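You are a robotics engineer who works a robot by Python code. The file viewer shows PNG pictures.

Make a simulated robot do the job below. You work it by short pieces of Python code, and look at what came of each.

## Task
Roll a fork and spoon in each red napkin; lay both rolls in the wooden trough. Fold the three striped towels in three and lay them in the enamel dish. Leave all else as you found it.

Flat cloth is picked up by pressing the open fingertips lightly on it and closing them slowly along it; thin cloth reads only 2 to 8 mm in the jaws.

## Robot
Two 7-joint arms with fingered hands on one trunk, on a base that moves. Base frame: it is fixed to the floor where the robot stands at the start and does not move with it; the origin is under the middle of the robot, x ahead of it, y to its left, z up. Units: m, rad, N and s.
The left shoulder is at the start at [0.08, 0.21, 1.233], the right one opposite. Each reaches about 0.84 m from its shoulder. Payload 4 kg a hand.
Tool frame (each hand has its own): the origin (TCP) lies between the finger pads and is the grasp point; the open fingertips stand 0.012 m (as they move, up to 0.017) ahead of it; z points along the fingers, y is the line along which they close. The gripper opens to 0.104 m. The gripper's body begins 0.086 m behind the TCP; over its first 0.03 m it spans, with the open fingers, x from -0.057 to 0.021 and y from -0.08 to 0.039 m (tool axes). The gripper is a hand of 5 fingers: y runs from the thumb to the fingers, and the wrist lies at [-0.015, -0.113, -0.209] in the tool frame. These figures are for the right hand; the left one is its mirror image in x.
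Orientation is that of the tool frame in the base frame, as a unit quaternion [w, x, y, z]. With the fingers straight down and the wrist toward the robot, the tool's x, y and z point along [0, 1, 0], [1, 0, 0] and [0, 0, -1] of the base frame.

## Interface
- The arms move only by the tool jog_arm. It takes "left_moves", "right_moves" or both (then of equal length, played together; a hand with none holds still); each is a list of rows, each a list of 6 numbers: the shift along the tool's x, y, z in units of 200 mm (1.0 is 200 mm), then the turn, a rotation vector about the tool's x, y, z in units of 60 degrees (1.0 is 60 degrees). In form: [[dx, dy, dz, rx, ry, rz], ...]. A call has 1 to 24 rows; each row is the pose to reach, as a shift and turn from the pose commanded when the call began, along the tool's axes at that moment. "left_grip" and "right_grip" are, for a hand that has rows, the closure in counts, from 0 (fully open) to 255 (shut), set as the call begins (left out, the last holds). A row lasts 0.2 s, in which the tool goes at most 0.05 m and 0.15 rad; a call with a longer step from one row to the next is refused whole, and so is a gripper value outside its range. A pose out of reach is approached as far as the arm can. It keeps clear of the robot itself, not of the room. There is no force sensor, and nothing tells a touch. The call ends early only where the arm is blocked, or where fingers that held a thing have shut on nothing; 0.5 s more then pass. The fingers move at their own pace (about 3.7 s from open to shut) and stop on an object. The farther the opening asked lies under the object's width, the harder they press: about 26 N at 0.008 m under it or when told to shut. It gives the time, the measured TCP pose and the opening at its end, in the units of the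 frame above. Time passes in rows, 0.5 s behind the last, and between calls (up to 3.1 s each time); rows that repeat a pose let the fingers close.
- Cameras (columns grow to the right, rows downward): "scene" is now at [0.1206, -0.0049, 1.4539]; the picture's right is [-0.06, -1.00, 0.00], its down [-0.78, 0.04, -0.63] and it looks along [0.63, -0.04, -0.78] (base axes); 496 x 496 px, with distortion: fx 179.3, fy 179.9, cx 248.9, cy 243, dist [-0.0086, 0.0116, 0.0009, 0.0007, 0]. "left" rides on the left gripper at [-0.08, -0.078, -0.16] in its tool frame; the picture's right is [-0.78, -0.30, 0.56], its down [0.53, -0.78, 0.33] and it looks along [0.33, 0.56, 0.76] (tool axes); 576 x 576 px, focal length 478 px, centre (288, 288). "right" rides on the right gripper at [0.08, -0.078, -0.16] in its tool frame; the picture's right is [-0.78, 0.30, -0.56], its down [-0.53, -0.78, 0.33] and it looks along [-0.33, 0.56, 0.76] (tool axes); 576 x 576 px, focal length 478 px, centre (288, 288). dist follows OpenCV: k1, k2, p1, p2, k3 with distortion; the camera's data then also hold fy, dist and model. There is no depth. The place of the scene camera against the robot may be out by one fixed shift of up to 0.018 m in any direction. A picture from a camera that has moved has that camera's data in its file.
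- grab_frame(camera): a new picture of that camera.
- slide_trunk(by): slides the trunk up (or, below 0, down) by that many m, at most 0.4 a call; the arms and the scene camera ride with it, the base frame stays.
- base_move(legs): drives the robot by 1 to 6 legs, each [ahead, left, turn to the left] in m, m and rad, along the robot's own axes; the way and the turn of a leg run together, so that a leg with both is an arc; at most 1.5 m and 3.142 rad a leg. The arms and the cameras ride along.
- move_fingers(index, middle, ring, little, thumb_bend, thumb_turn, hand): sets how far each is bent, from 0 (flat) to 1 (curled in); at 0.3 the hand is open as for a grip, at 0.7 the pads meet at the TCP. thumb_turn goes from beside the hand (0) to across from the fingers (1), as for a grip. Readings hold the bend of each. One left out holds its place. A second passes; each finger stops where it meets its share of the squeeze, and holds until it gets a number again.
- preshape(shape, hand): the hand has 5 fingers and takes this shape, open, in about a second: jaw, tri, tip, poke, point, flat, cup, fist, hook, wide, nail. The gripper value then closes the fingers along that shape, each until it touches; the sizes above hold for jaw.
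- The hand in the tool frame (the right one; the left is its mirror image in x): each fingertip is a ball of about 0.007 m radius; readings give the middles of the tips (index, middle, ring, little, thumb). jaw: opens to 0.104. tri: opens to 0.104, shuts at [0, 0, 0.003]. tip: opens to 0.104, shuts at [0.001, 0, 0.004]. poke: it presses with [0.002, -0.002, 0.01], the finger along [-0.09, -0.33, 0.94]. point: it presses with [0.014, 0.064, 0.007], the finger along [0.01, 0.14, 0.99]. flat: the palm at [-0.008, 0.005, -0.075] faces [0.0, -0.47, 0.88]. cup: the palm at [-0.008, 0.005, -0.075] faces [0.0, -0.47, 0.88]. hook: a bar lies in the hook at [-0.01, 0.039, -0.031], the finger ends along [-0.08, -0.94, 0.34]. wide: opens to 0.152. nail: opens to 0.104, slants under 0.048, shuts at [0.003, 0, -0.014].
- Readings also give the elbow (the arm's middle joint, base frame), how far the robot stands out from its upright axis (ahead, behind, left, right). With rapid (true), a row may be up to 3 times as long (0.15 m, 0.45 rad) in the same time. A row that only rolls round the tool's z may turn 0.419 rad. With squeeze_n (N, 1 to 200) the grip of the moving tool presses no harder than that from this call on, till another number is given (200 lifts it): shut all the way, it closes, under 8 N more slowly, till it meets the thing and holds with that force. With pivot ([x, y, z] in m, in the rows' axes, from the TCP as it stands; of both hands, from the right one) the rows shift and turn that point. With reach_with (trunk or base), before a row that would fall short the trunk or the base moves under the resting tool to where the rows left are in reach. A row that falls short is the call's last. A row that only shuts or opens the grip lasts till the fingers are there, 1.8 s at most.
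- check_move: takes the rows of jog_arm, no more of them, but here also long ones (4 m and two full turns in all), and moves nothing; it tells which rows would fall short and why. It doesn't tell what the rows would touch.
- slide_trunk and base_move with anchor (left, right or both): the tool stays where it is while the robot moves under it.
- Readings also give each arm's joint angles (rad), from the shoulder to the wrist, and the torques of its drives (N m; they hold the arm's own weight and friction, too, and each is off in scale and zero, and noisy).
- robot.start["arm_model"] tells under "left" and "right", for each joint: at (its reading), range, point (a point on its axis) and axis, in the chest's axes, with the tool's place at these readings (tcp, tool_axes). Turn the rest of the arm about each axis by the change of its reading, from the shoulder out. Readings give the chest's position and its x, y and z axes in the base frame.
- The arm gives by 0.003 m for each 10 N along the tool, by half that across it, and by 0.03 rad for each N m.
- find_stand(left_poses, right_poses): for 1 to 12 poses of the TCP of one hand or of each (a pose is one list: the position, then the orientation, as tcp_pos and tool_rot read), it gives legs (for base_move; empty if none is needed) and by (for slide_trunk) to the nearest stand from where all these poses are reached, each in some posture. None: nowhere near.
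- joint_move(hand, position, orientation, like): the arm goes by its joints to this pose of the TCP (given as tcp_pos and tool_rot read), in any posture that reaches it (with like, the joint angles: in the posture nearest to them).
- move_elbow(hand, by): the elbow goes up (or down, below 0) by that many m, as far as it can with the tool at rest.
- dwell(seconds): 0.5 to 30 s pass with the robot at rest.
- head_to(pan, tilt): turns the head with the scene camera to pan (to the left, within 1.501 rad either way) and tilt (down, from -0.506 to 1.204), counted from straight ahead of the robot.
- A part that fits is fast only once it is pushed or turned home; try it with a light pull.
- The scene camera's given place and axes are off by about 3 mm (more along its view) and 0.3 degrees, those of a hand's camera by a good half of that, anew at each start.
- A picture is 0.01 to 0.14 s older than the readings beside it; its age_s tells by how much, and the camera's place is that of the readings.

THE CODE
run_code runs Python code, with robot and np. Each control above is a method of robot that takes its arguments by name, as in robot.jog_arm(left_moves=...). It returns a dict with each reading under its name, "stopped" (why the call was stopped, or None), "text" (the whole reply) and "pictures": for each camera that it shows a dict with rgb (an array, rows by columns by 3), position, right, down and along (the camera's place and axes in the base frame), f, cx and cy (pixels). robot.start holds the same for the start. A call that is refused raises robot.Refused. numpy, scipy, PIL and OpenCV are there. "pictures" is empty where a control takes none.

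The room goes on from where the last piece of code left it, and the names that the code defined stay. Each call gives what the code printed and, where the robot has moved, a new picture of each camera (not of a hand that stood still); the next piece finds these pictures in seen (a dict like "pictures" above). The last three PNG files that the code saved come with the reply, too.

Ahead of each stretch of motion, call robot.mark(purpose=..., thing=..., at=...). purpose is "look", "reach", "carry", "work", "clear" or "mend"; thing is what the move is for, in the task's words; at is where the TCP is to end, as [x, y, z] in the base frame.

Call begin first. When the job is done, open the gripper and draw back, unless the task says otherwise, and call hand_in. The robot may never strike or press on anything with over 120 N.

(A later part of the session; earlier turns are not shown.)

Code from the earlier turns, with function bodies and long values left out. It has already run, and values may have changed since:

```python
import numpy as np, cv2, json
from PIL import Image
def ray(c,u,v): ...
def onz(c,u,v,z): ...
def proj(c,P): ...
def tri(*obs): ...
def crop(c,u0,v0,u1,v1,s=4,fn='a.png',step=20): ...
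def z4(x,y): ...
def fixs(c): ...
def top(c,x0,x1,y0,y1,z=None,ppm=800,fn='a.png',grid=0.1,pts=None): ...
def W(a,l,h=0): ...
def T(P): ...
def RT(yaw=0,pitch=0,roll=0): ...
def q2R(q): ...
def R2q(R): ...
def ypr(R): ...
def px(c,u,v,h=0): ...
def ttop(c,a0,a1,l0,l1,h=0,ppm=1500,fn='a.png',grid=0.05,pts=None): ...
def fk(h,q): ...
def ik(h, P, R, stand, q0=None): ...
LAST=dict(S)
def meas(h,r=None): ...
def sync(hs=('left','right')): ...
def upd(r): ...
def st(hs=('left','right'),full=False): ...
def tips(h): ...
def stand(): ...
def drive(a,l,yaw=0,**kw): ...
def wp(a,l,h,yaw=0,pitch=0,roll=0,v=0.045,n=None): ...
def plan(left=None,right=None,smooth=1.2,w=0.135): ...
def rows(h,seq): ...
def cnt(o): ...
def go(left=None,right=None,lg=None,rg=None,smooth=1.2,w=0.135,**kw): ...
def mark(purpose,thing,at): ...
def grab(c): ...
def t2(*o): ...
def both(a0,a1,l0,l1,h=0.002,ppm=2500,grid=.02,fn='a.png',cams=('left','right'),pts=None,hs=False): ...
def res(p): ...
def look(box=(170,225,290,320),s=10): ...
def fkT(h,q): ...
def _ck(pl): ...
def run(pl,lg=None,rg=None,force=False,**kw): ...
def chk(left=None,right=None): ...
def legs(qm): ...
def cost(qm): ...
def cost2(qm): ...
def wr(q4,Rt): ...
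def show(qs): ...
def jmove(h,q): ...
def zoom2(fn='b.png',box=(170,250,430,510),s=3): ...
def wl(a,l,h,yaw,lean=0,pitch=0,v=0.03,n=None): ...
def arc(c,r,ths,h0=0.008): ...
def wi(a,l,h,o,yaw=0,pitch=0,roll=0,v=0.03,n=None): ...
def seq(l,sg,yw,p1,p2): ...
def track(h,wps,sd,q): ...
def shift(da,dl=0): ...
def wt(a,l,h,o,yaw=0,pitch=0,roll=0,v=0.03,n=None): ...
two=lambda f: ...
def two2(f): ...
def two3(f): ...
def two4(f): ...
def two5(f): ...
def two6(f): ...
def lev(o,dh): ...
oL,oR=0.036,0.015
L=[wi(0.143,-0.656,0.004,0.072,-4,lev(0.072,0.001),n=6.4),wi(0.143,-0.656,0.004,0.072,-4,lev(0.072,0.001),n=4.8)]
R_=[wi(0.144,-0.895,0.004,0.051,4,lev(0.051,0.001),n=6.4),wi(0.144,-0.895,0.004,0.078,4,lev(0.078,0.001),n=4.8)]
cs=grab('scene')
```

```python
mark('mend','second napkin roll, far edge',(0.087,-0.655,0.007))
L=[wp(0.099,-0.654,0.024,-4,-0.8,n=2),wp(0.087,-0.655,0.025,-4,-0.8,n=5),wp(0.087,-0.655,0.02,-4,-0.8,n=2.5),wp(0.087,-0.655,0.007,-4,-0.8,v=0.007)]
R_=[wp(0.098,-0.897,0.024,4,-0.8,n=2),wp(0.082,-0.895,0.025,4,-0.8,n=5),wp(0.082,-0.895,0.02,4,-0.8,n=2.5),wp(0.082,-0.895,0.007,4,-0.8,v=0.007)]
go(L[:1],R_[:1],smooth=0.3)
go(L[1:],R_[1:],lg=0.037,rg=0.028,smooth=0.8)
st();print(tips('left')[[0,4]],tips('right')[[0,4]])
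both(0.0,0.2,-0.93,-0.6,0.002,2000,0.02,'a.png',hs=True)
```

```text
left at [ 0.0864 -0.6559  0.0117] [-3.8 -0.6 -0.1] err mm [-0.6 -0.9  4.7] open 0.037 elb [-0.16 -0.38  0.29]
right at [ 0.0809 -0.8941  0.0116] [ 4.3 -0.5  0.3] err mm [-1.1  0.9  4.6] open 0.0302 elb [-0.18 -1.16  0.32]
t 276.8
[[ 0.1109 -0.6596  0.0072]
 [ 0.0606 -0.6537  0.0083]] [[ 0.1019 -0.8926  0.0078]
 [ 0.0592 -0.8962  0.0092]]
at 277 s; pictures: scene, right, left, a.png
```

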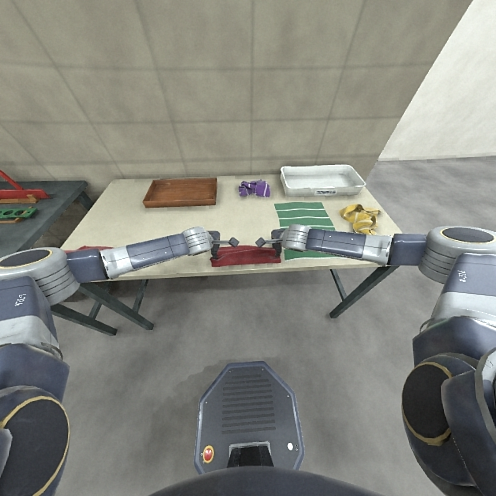

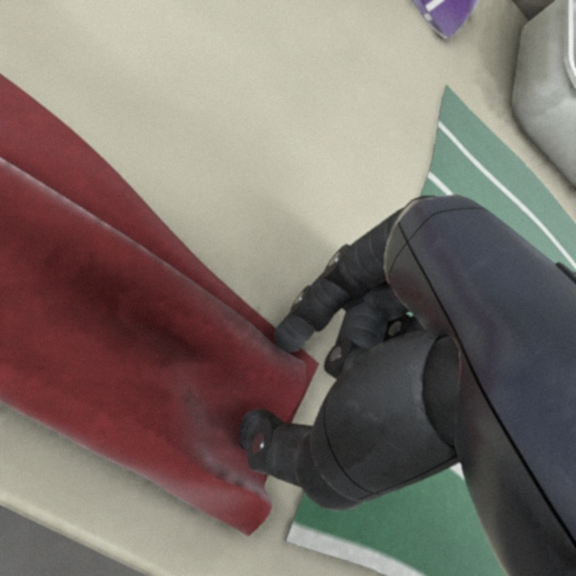

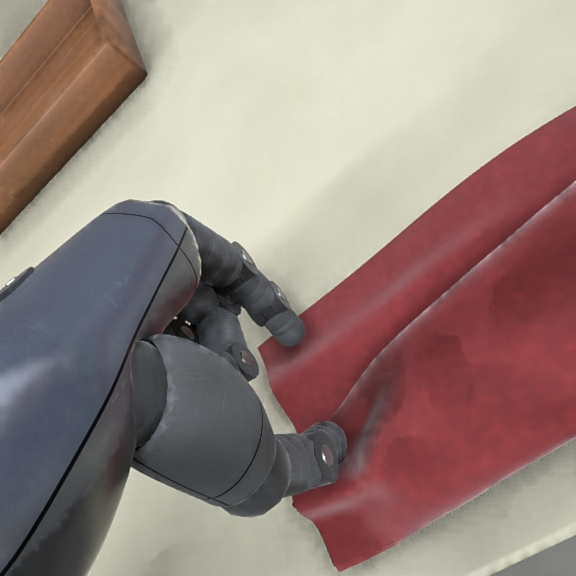

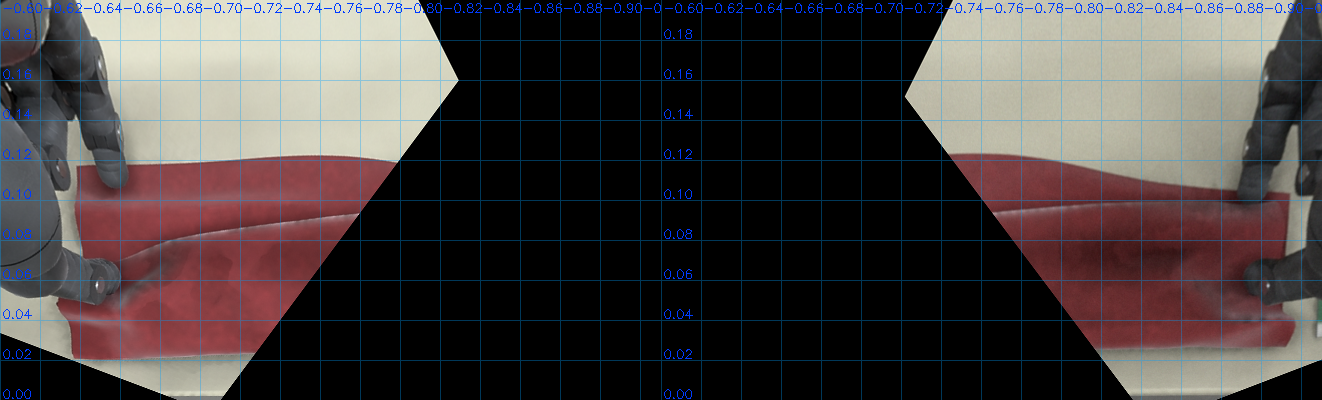

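```python
go([wp(0.087,-0.655,0.007,-4,-0.8,n=8)],[wp(0.082,-0.895,0.007,4,-0.8,n=8)],lg=0,rg=0,smooth=0.01,squeeze_n=10)
st();print(tips('left')[[0,4]],tips('right')[[0,4]])
mark('work','second napkin roll, turn over',(0.145,-0.655,0.07))
go([wp(0.095,-0.655,0.02,-4,0,v=0.012),wp(0.13,-0.655,0.04,-4,0,v=0.02),wp(0.145,-0.654,0.07,-4,-5,v=0.015)],
   [wp(0.09,-0.895,0.02,4,0,v=0.012),wp(0.128,-0.895,0.036,4,0,v=0.02),wp(0.145,-0.896,0.058,4,-5,v=0.015)])
st();print(tips('left')[[0,4]],tips('right')[[0,4]])
cs=grab('scene');crop(cs,190,205,300,275,10,'c.png',5)
Image.fromarray(np.hstack([grab('left')['rgb'],grab('right')['rgb']])).save('b.png')
```

```text
left at [ 0.0866 -0.6564  0.012 ] [-3.8 -0.7 -0.1] err mm [-0.4 -1.4  5. ] open 0.0 elb [-0.16 -0.38  0.29]
right at [ 0.0812 -0.8939  0.0108] [ 4.3 -0.7  0.3] err mm [-0.8  1.1  3.8] open 0.01 elb [-0.18 -1.16  0.32]
t 280.6
[[ 0.0901 -0.6585  0.0073]
 [ 0.0771 -0.6552  0.0081]] [[ 0.0885 -0.8913  0.0087]
 [ 0.0733 -0.8934  0.0096]]
left at [ 0.1446 -0.6541  0.0698] [-3.9 -5.1  0.1] err mm [-0.4 -0.1 -0.2] open 0.0 elb [-0.15 -0.38  0.32]
right at [ 0.1449 -0.8956  0.0574] [ 4.3 -5.   0.1] err mm [-0.1  0.4 -0.6] open 0.0077 elb [-0.16 -1.15  0.35]
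t 282.5
[[ 0.1485 -0.6563  0.0654]
 [ 0.1354 -0.653   0.0652]] [[ 0.1511 -0.8934  0.0553]
 [ 0.1377 -0.8972  0.0541]]
at 283 s; pictures: scene, right, left, c.png, b.png
```

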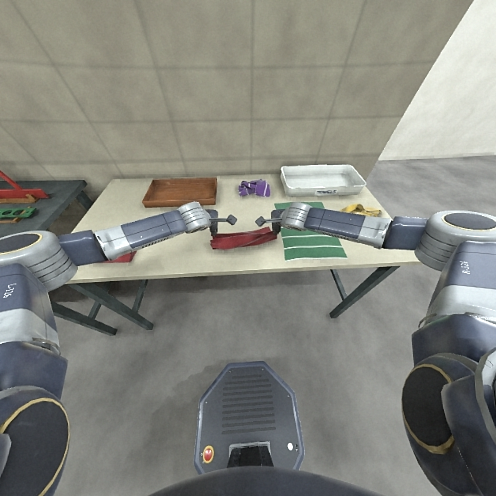

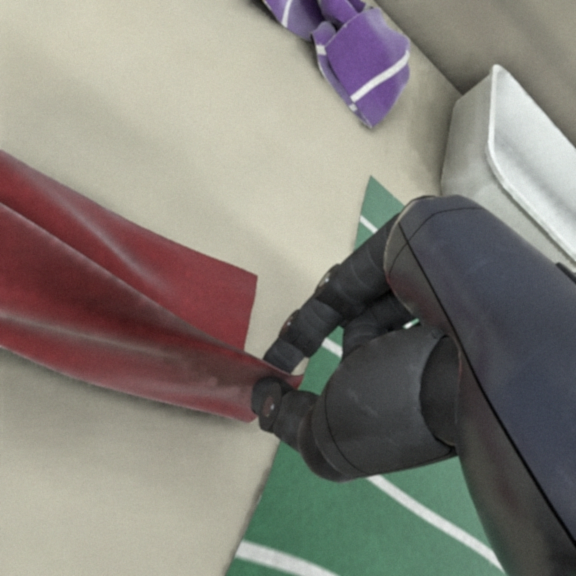

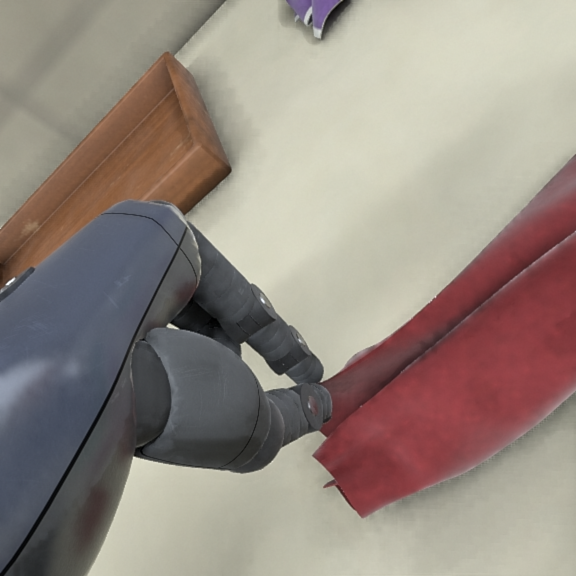

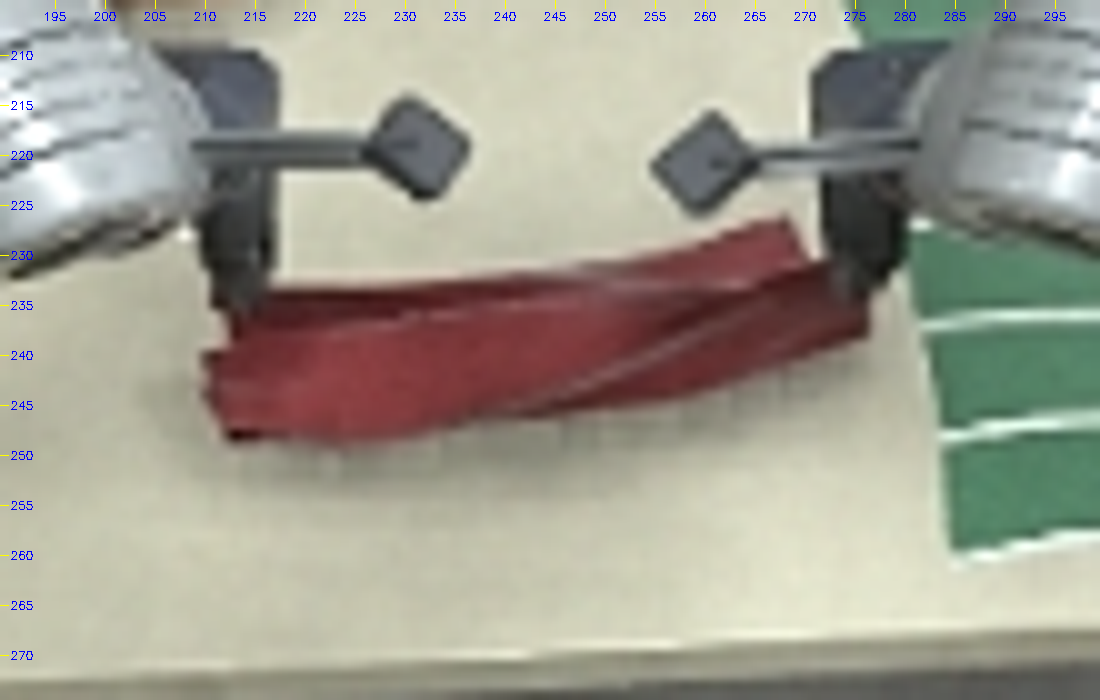

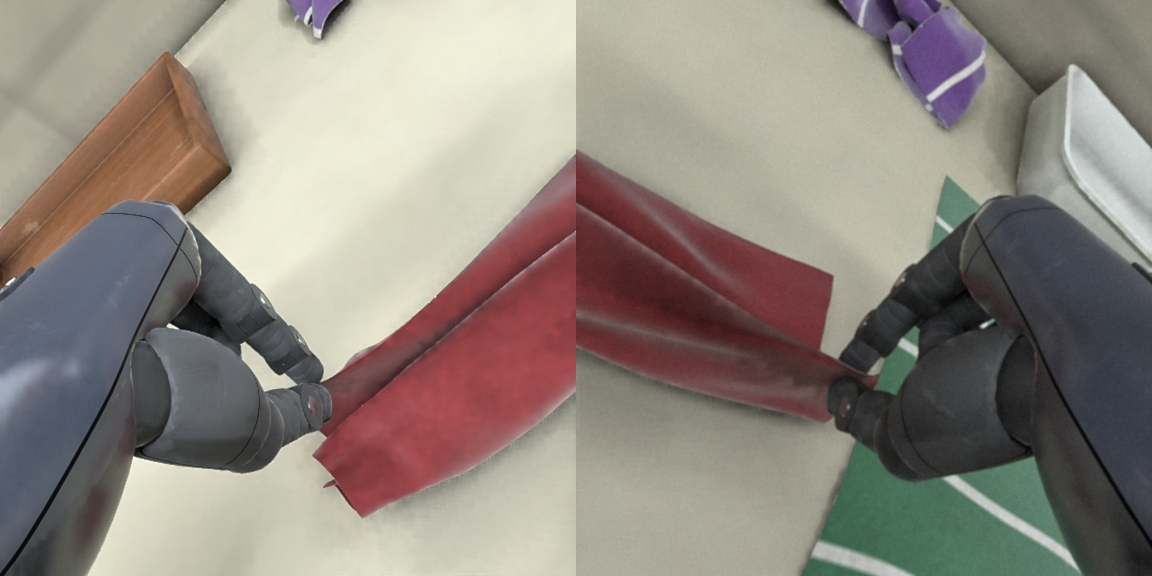

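```python
both(0.06,0.26,-0.93,-0.6,0.002,2000,0.02,'a.png',hs=True)
cr=grab('right');cl=grab('left')
print(t2((cr,258,275),(cs,268.5,226)), px(cr,258,275,0.002))
print(t2((cl,363,517),(cs,212.3,248.5)),t2((cl,314,456),(cs,210,240)))
```

```text
(array([ 0.2396, -0.8892, -0.0102]), [0.0001, 0.0001]) [ 0.2291 -0.8856  0.002 ]
(array([ 0.0991, -0.6387,  0.0214]), [0.0027, 0.0027]) (array([ 0.1273, -0.6326,  0.0388]), [0.0002, 0.0002])
at 283 s; pictures: a.png
```

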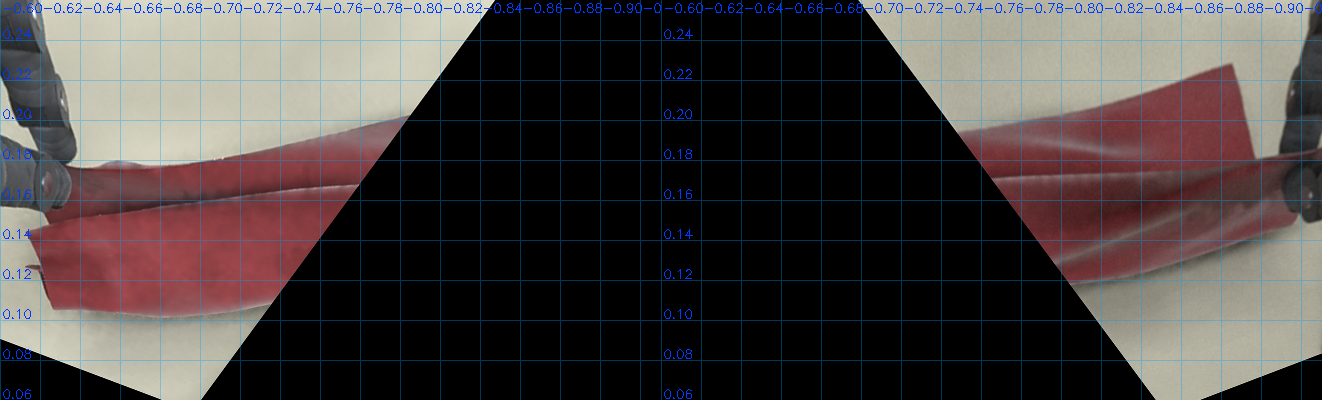

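```python
mark('work','second napkin roll, turn over',(0.11,-0.895,0.018))
go(None,[wp(0.128,-0.896,0.045,4,-12,v=0.015),wp(0.108,-0.895,0.02,4,-20,v=0.015)])
mark('reach','second red napkin, right tail corner',(0.17,-0.875,0.05))
go(None,[wp(0.107,-0.895,0.021,4,-14,n=2.5),wp(0.11,-0.895,0.04,4,-6,n=2),wp(0.135,-0.89,0.058,6,-0.8,n=2),wp(0.165,-0.882,0.055,8,-0.8,n=2)],rg=0.044,smooth=0.8)
st()
both(0.06,0.26,-0.93,-0.6,0.002,2000,0.02,'a.png',hs=True)
cs=grab('scene');crop(cs,190,205,300,275,10,'c.png',5)
```

```text
left at [ 0.1446 -0.654   0.0697] [-3.9 -5.1  0.1] err mm [-0.4 -0.  -0.3] open 0.0 elb [-0.15 -0.38  0.32]
right at [ 0.1644 -0.8818  0.0541] [ 8.1 -0.4  0.2] err mm [-0.6  0.2 -0.9] open 0.0447 elb [-0.14 -1.12  0.36]
t 286.4
at 286 s; pictures: scene, right, a.png, c.png
```

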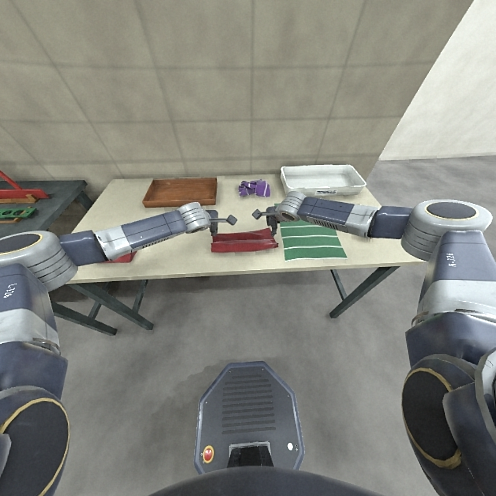

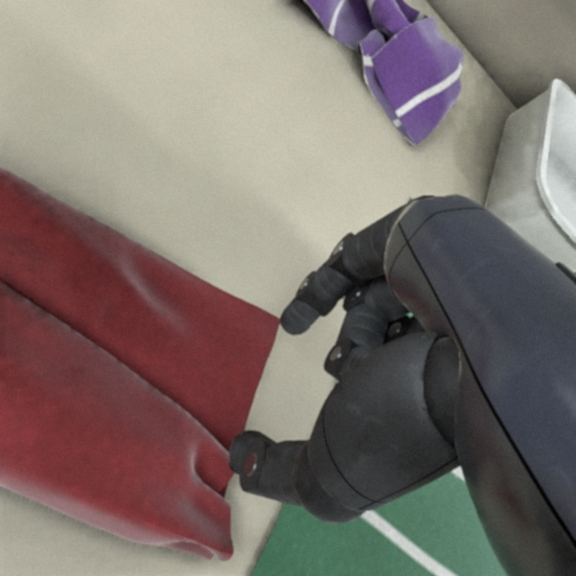

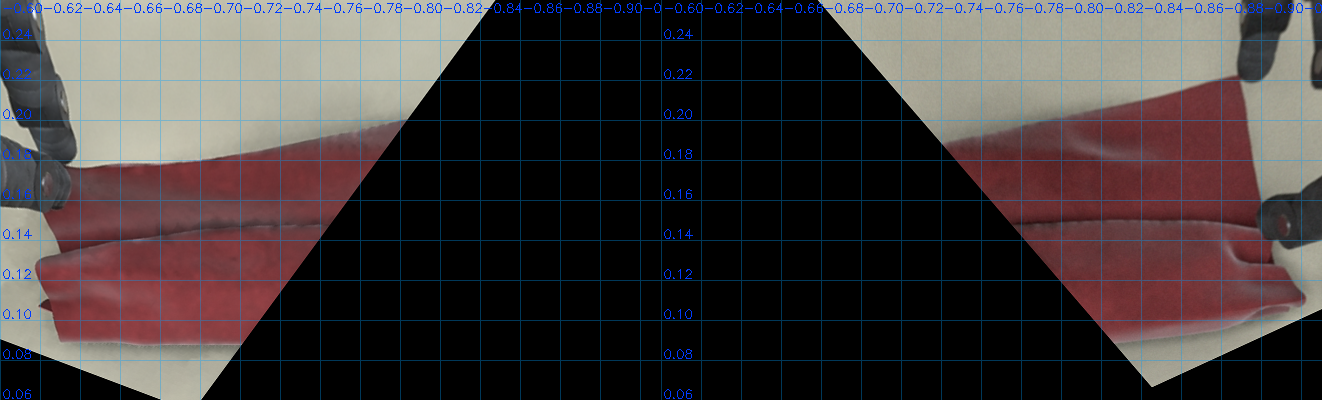

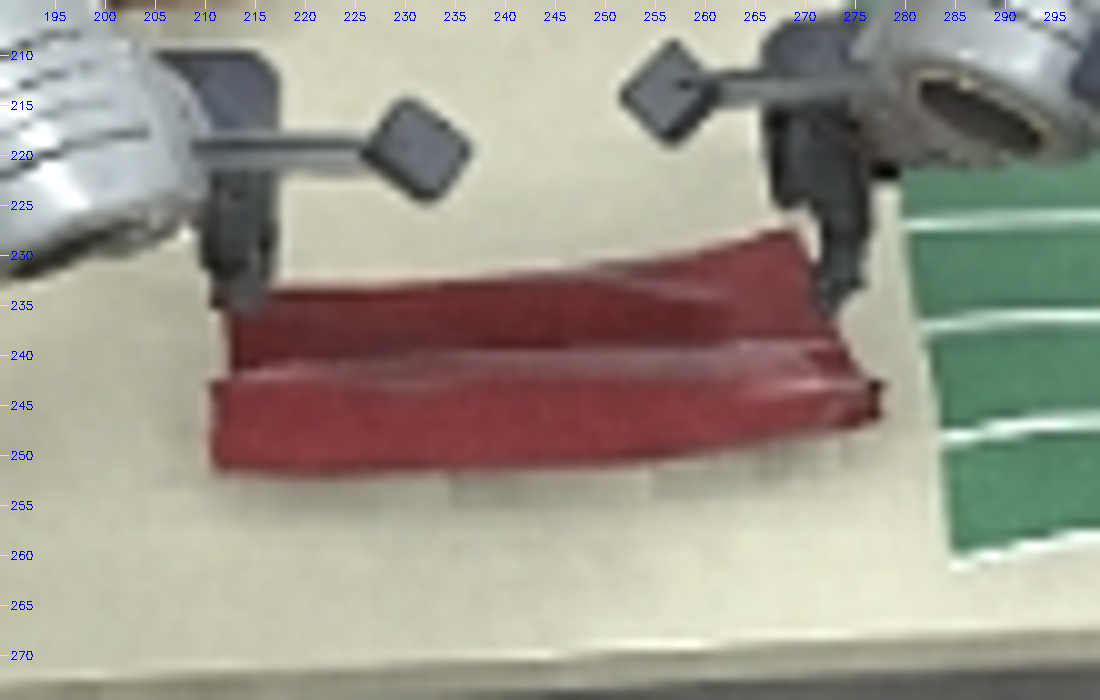

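```python
mark('reach','second red napkin, right tail corner',(0.186,-0.8755,0.007))
go(None,[wp(0.186,-0.8755,0.028,9,-0.8,v=0.02),wp(0.186,-0.8755,0.007,9,-0.8,v=0.008)])
print(tips('right')[[0,4]])
go(None,[wp(0.186,-0.8755,0.007,9,-0.8,n=9)],rg=0,smooth=0.01,squeeze_n=10)
mark('work','second red napkin, last turn',(0.145,-0.885,0.07))
go(None,[wp(0.184,-0.876,0.022,9,-0.8,v=0.012),wp(0.172,-0.88,0.05,7,-2,v=0.02),wp(0.148,-0.886,0.068,4,-5,v=0.02)])
st()
cs=grab('scene');crop(cs,190,205,300,275,10,'c.png',5)
Image.fromarray(np.hstack([grab('left')['rgb'],grab('right')['rgb']])).save('b.png')
```

```text
[[ 0.2142 -0.8696  0.0074]
 [ 0.1557 -0.8796  0.0085]]
left at [ 0.145  -0.654   0.0696] [-3.9 -5.1  0.1] err mm [ 0.   0.  -0.4] open 0.0 elb [-0.15 -0.38  0.32]
right at [ 0.1482 -0.8855  0.0674] [ 4.  -4.8  0.4] err mm [ 0.2  0.5 -0.6] open 0.0008 elb [-0.16 -1.14  0.36]
t 295.2
at 295 s; pictures: scene, right, c.png, b.png
```

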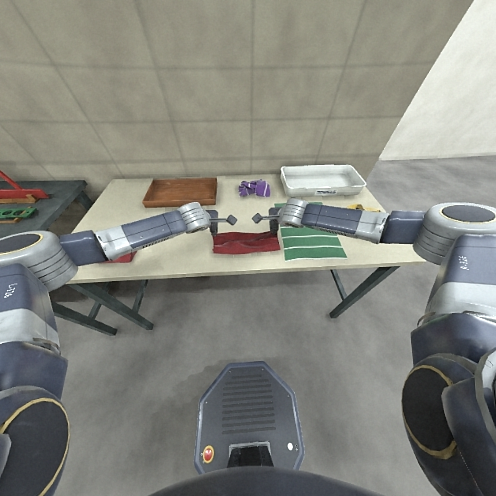

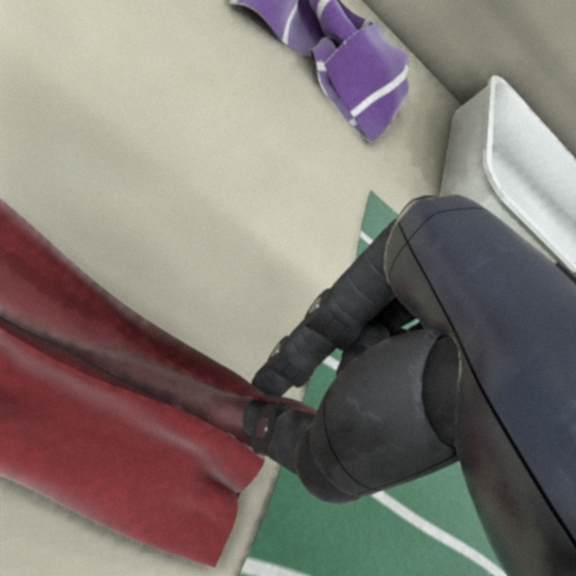

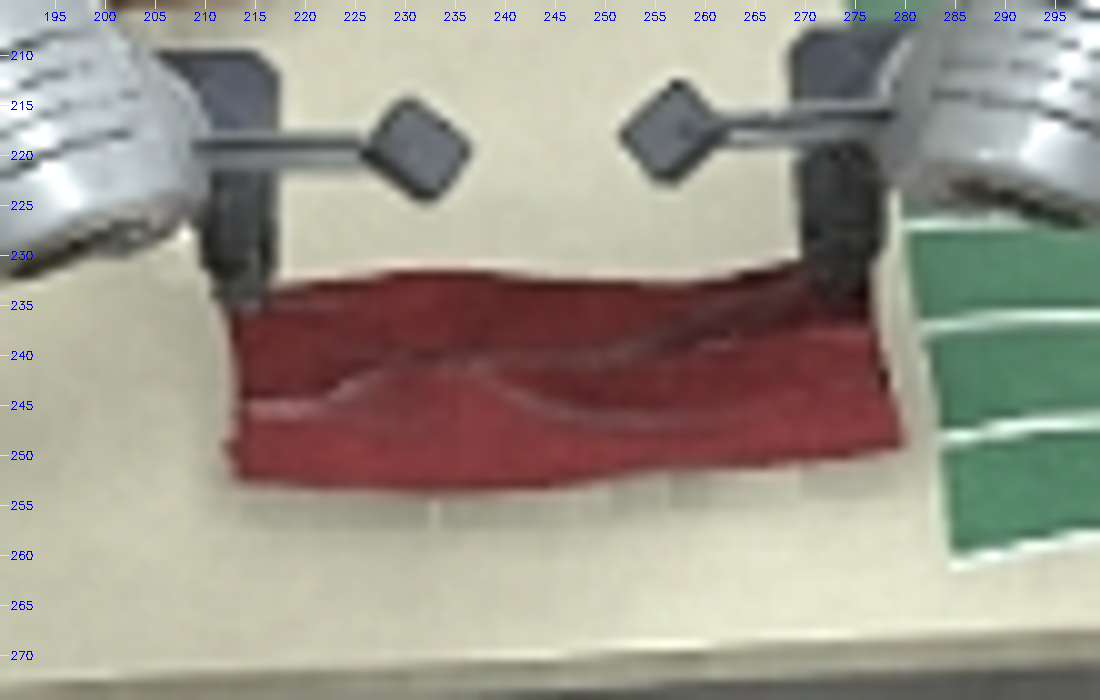

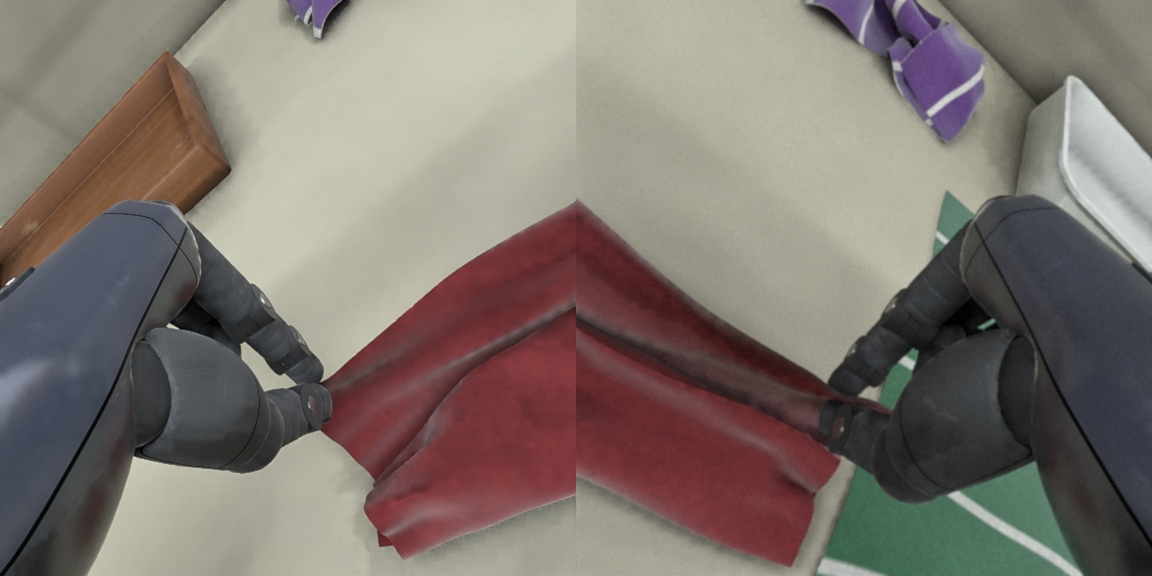

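```python
both(0.04,0.22,-0.93,-0.6,0.01,2500,0.02,'a.png')
cl=grab('left');cr=grab('right')
crop(cl,320,220,576,576,3,'b.png',20)
```

```text
at 295 s; pictures: a.png, b.png
```

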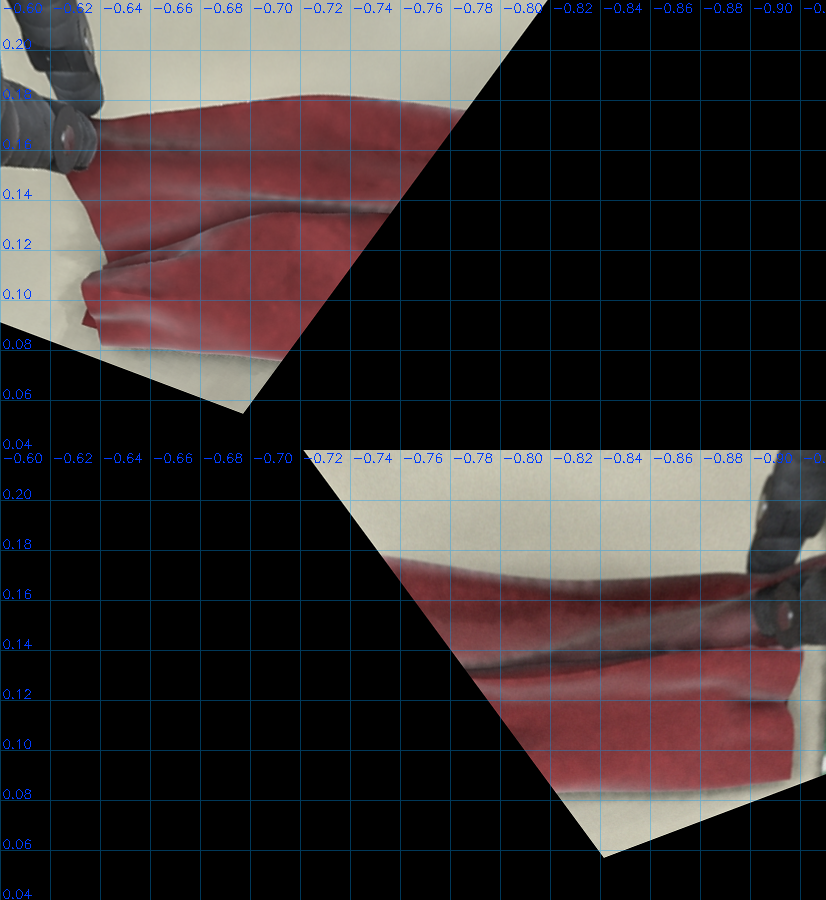

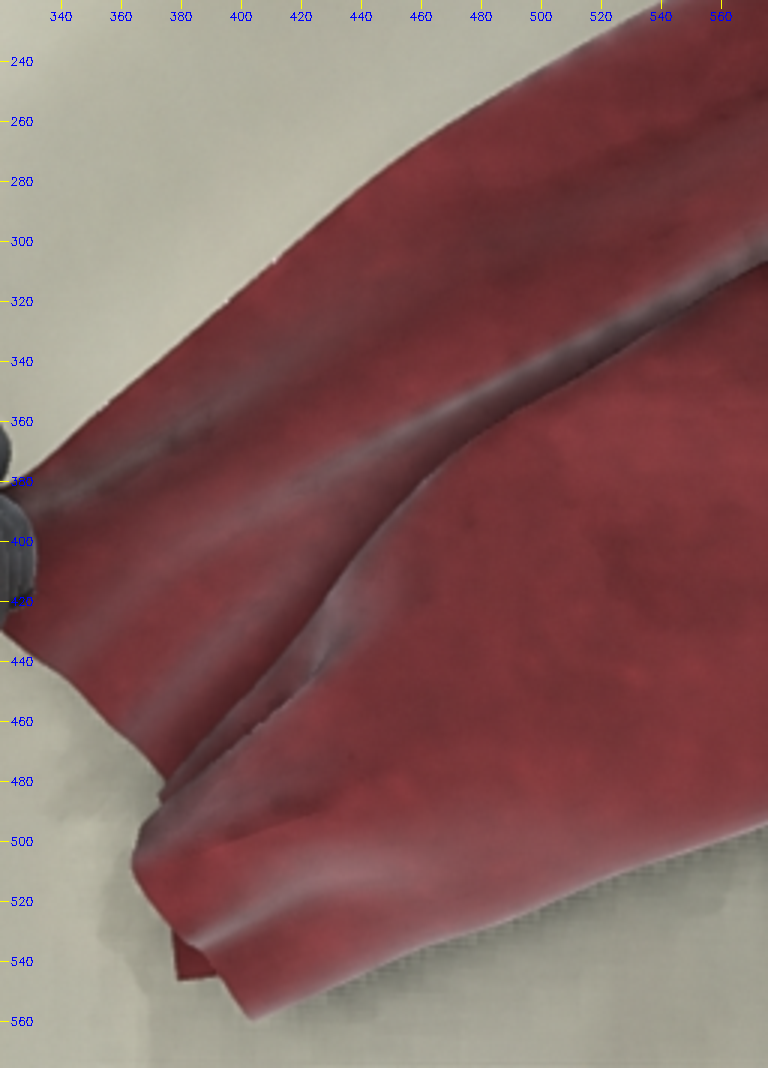

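```python
mark('work','second red napkin, last turn',(0.062,-0.654,0.024))
go([wp(0.115,-0.654,0.073,-5,-12,v=0.02),wp(0.085,-0.653,0.058,-6,-20,v=0.02),wp(0.066,-0.653,0.036,-8,-27,v=0.015),wp(0.060,-0.653,0.024,-8,-30,v=0.012)],
   [wp(0.122,-0.887,0.069,5,-12,v=0.02),wp(0.098,-0.888,0.055,6,-20,v=0.02),wp(0.082,-0.889,0.037,8,-27,v=0.015),wp(0.076,-0.889,0.026,8,-30,v=0.012)])
st()
cs=grab('scene');crop(cs,190,215,300,285,10,'c.png',5)
both(0.02,0.2,-0.93,-0.6,0.012,2000,0.02,'a.png',hs=True)
```

```text
left at [ 0.0596 -0.6535  0.024 ] [ -7.8 -29.9   0.2] err mm [-0.4 -0.5  0. ] open 0.0 elb [-0.24 -0.34  0.23]
right at [ 0.0754 -0.8884  0.0259] [  8.1 -29.8   0.1] err mm [-0.6  0.6 -0.1] open 0.0005 elb [-0.26 -1.19  0.24]
t 297.5
at 300 s; pictures: scene, right, left, c.png, a.png
```

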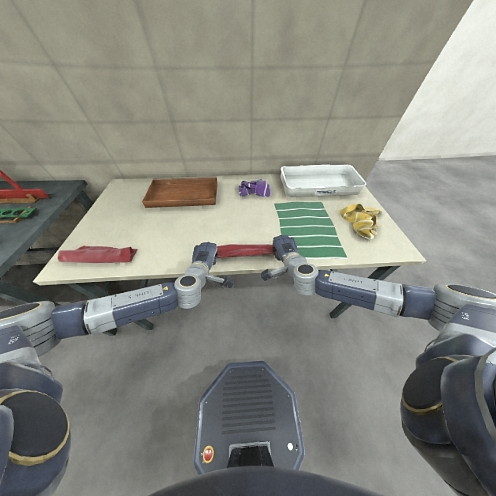

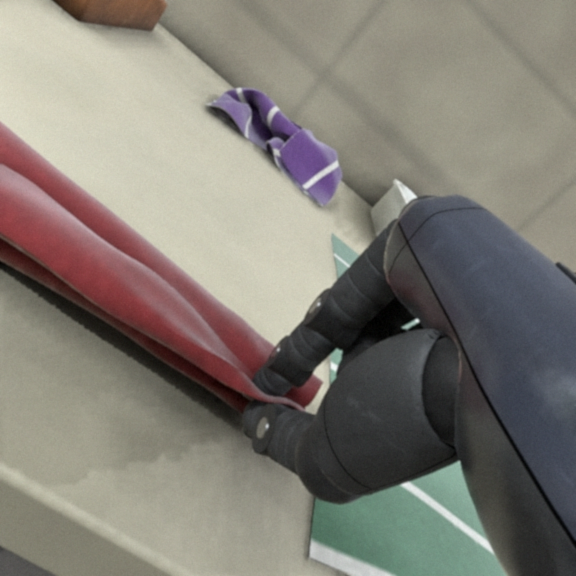

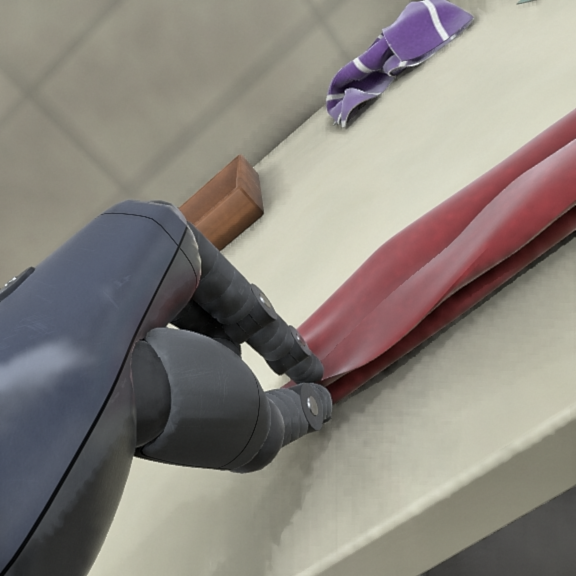

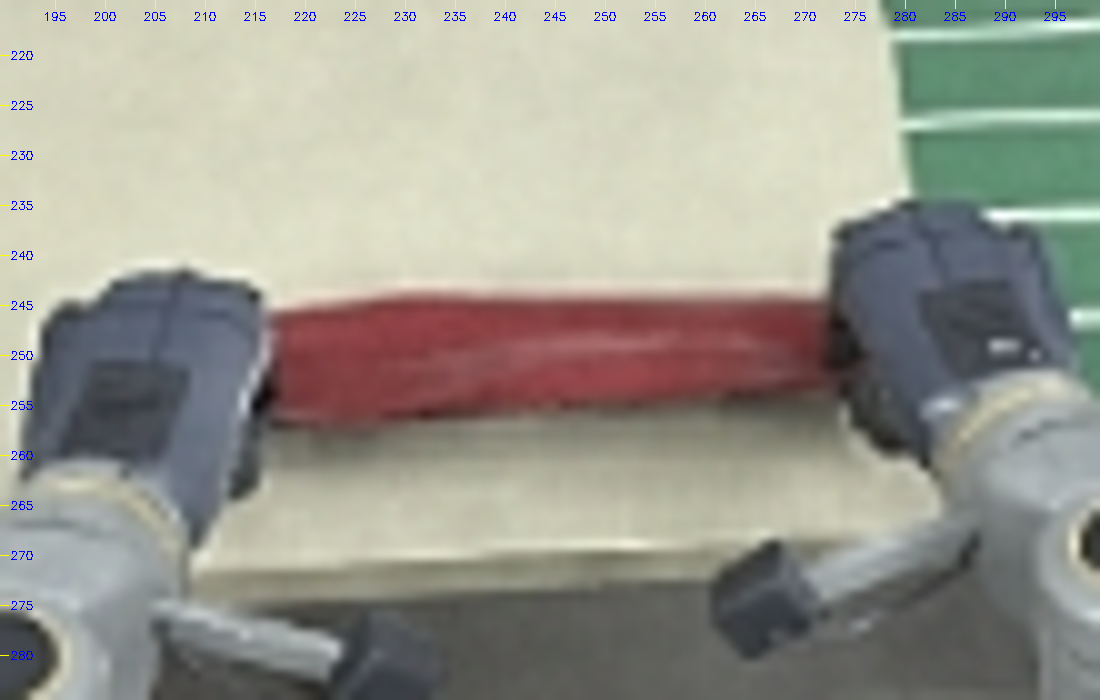

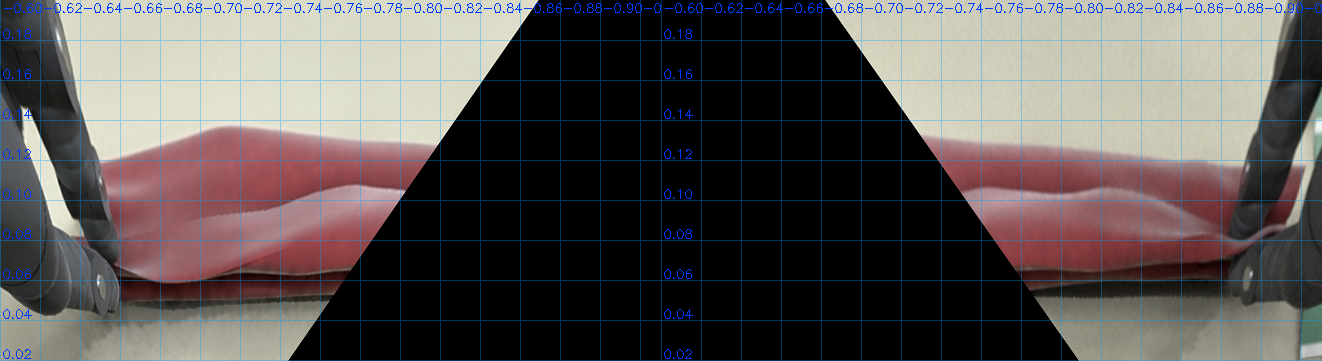

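```python
print(tips('left')[[0,4]],tips('right')[[0,4]])
def two7(f): return f(0.064,-0.655,1),f(0.080,-0.887,-1)
L,R_=two7(lambda a,l,sg:[wi(a-0.002,l,0.023,0.012,-8*sg,-20,n=2.2),wi(a-0.006,l,0.021,0.028,-8*sg,-10,n=3),wi(a-0.014,l,0.016,0.040,-6*sg,-3,n=2.2),wi(a-0.016,l,0.036,0.05,-4*sg,-0.8,n=2),wp(0.078,l,0.06,0,-0.8,n=3)])
go(L,R_,lg=0.064,rg=0.064,smooth=0.7)
st()
cs=grab('scene');crop(cs,190,215,300,285,10,'c.png',5)
both(0.0,0.2,-0.93,-0.6,0.012,2000,0.02,'a.png',hs=True)
```

```text
[[ 0.0648 -0.6561  0.0217]
 [ 0.0533 -0.6521  0.0159]] [[ 0.0704 -0.8861  0.0228]
 [ 0.0618 -0.8906  0.0148]]
left at [ 0.0783 -0.6554  0.0595] [ 0.4 -0.7  0.2] err mm [ 0.3 -0.4 -0.5] open 0.0622 elb [-0.16 -0.37  0.31]
right at [ 0.0775 -0.8864  0.0603] [ 0.2 -0.8  0.3] err mm [-0.5  0.6  0.3] open 0.065 elb [-0.17 -1.16  0.36]
t 307.5
at 307 s; pictures: scene, right, left, c.png, a.png
```

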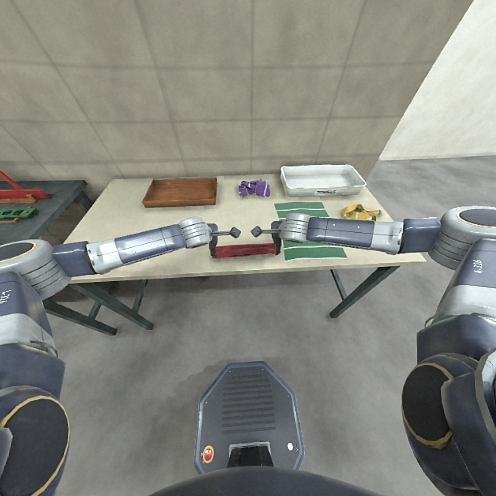

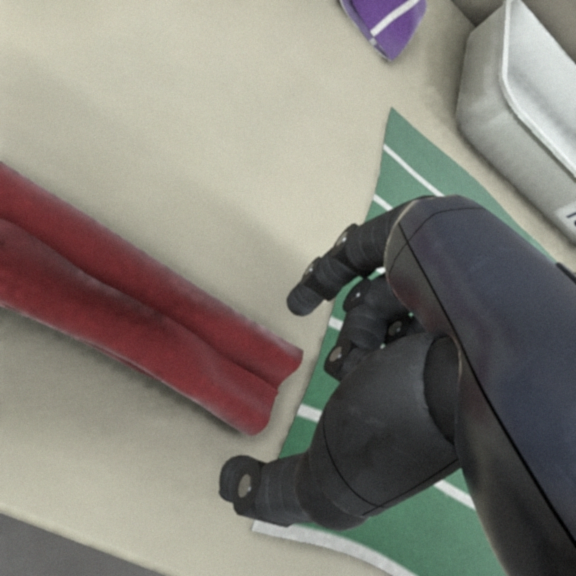

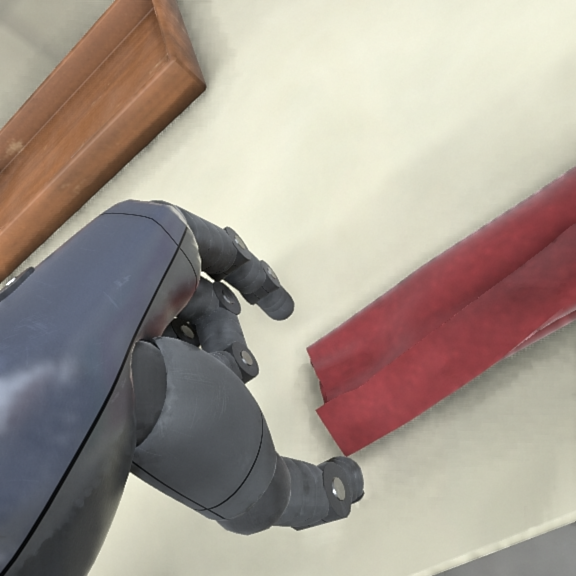

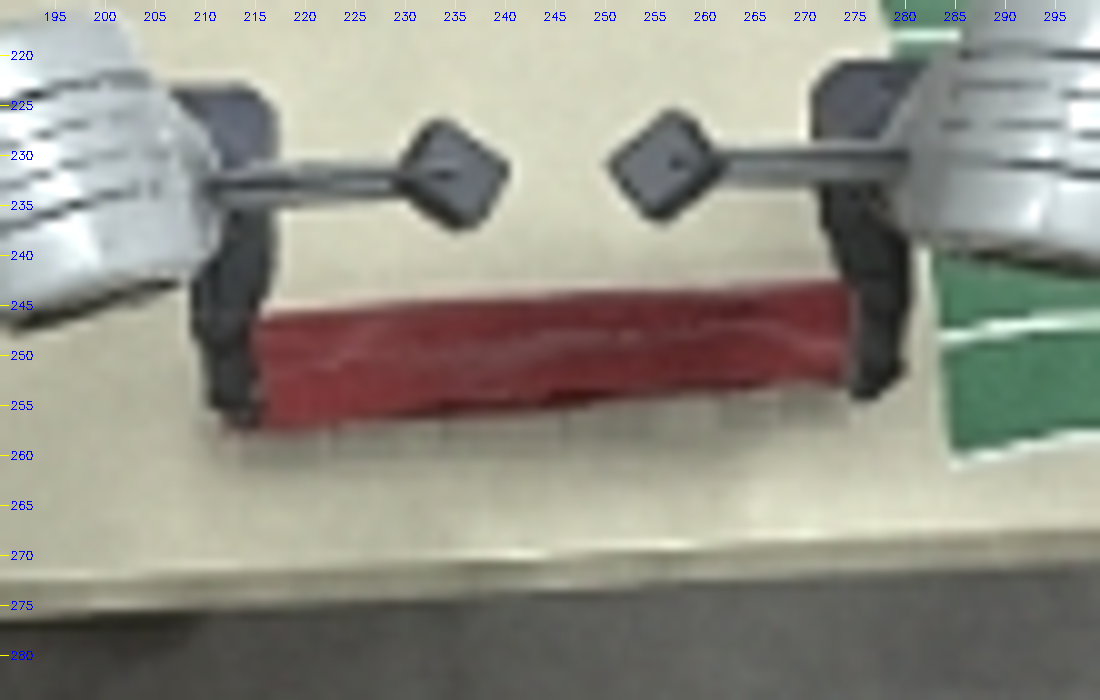

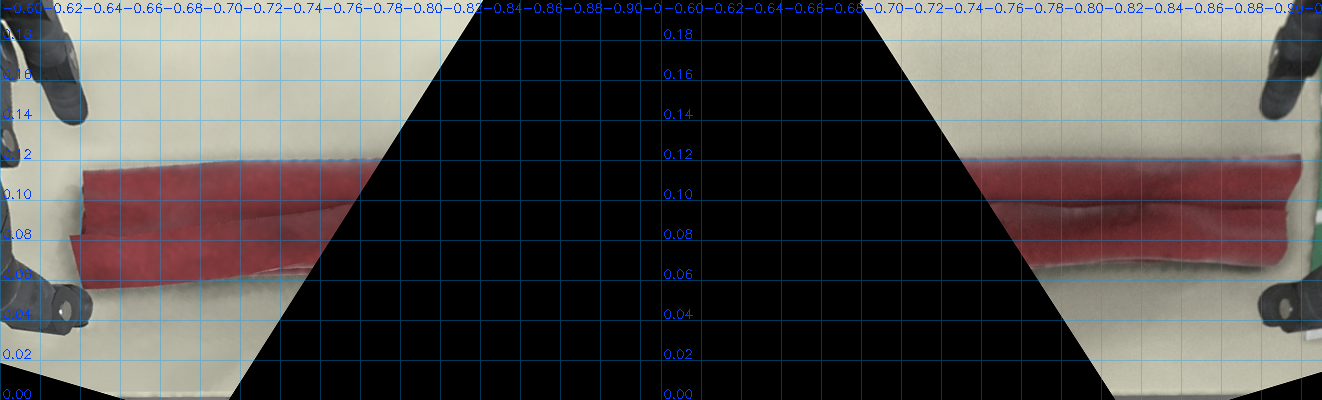

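```python
sync()
mark('reach','second napkin roll, both ends',(0.086,-0.659,0.0095))
def two8(f): return f(0.085,-0.659,1),f(0.094,-0.896,-1)
L,R_=two8(lambda a,l,sg:[wp(a,l,0.04,0,-0.8,v=0.02),wp(a,l,0.02,0,-0.8,v=0.015),wp(a,l,0.0095,0,-0.8,v=0.008)])
go(L,R_)
print(tips('left')[[0,4]],tips('right')[[0,4]])
L,R_=two8(lambda a,l,sg:[wp(a,l,0.0095,0,-0.8,n=12)])
go(L,R_,lg=0,rg=0,smooth=0.01,squeeze_n=10)
st()
mark('carry','second napkin roll',(0.11,-0.659,0.11))
L,R_=two8(lambda a,l,sg:[wp(a+0.002,l,0.025,0,-1,v=0.012),wp(0.11,l,0.11,0,-5,v=0.025)])
go(L,R_)
st()
cs=grab('scene');crop(cs,190,195,300,285,10,'c.png',5)
Image.fromarray(np.hstack([grab('left')['rgb'],grab('right')['rgb']])).save('b.png')
print(LAST['stands out'],LAST['trunk travel left (down, up)'])
```

```text
[[ 0.1229 -0.6589  0.0073]
 [ 0.0455 -0.6585  0.007 ]] [[ 0.1336 -0.8968  0.0066]
 [ 0.0546 -0.8971  0.0077]]
left at [ 0.0841 -0.6598  0.0121] [-0.3 -0.8 -0. ] err mm [-0.9 -0.8  2.6] open 0.0 elb [-0.16 -0.38  0.29]
right at [ 0.0935 -0.8958  0.0105] [ 0.2 -0.6 -0.1] err mm [-0.5  0.2  1. ] open 0.0027 elb [-0.17 -1.15  0.33]
t 315.0
left at [ 0.1094 -0.659   0.1108] [-0.1 -5.  -0. ] err mm [-0.6 -0.   0.8] open 0.0 elb [-0.15 -0.37  0.34]
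right at [ 0.1103 -0.8967  0.1098] [-0.  -4.8 -0.4] err mm [ 0.3 -0.7 -0.2] open 0.002 elb [-0.17 -1.16  0.39]
t 316.8
[0.62, 0.27, 0.44, 0.48] [-0.608, 0.232]
at 317 s; pictures: scene, right, left, c.png, b.png
```

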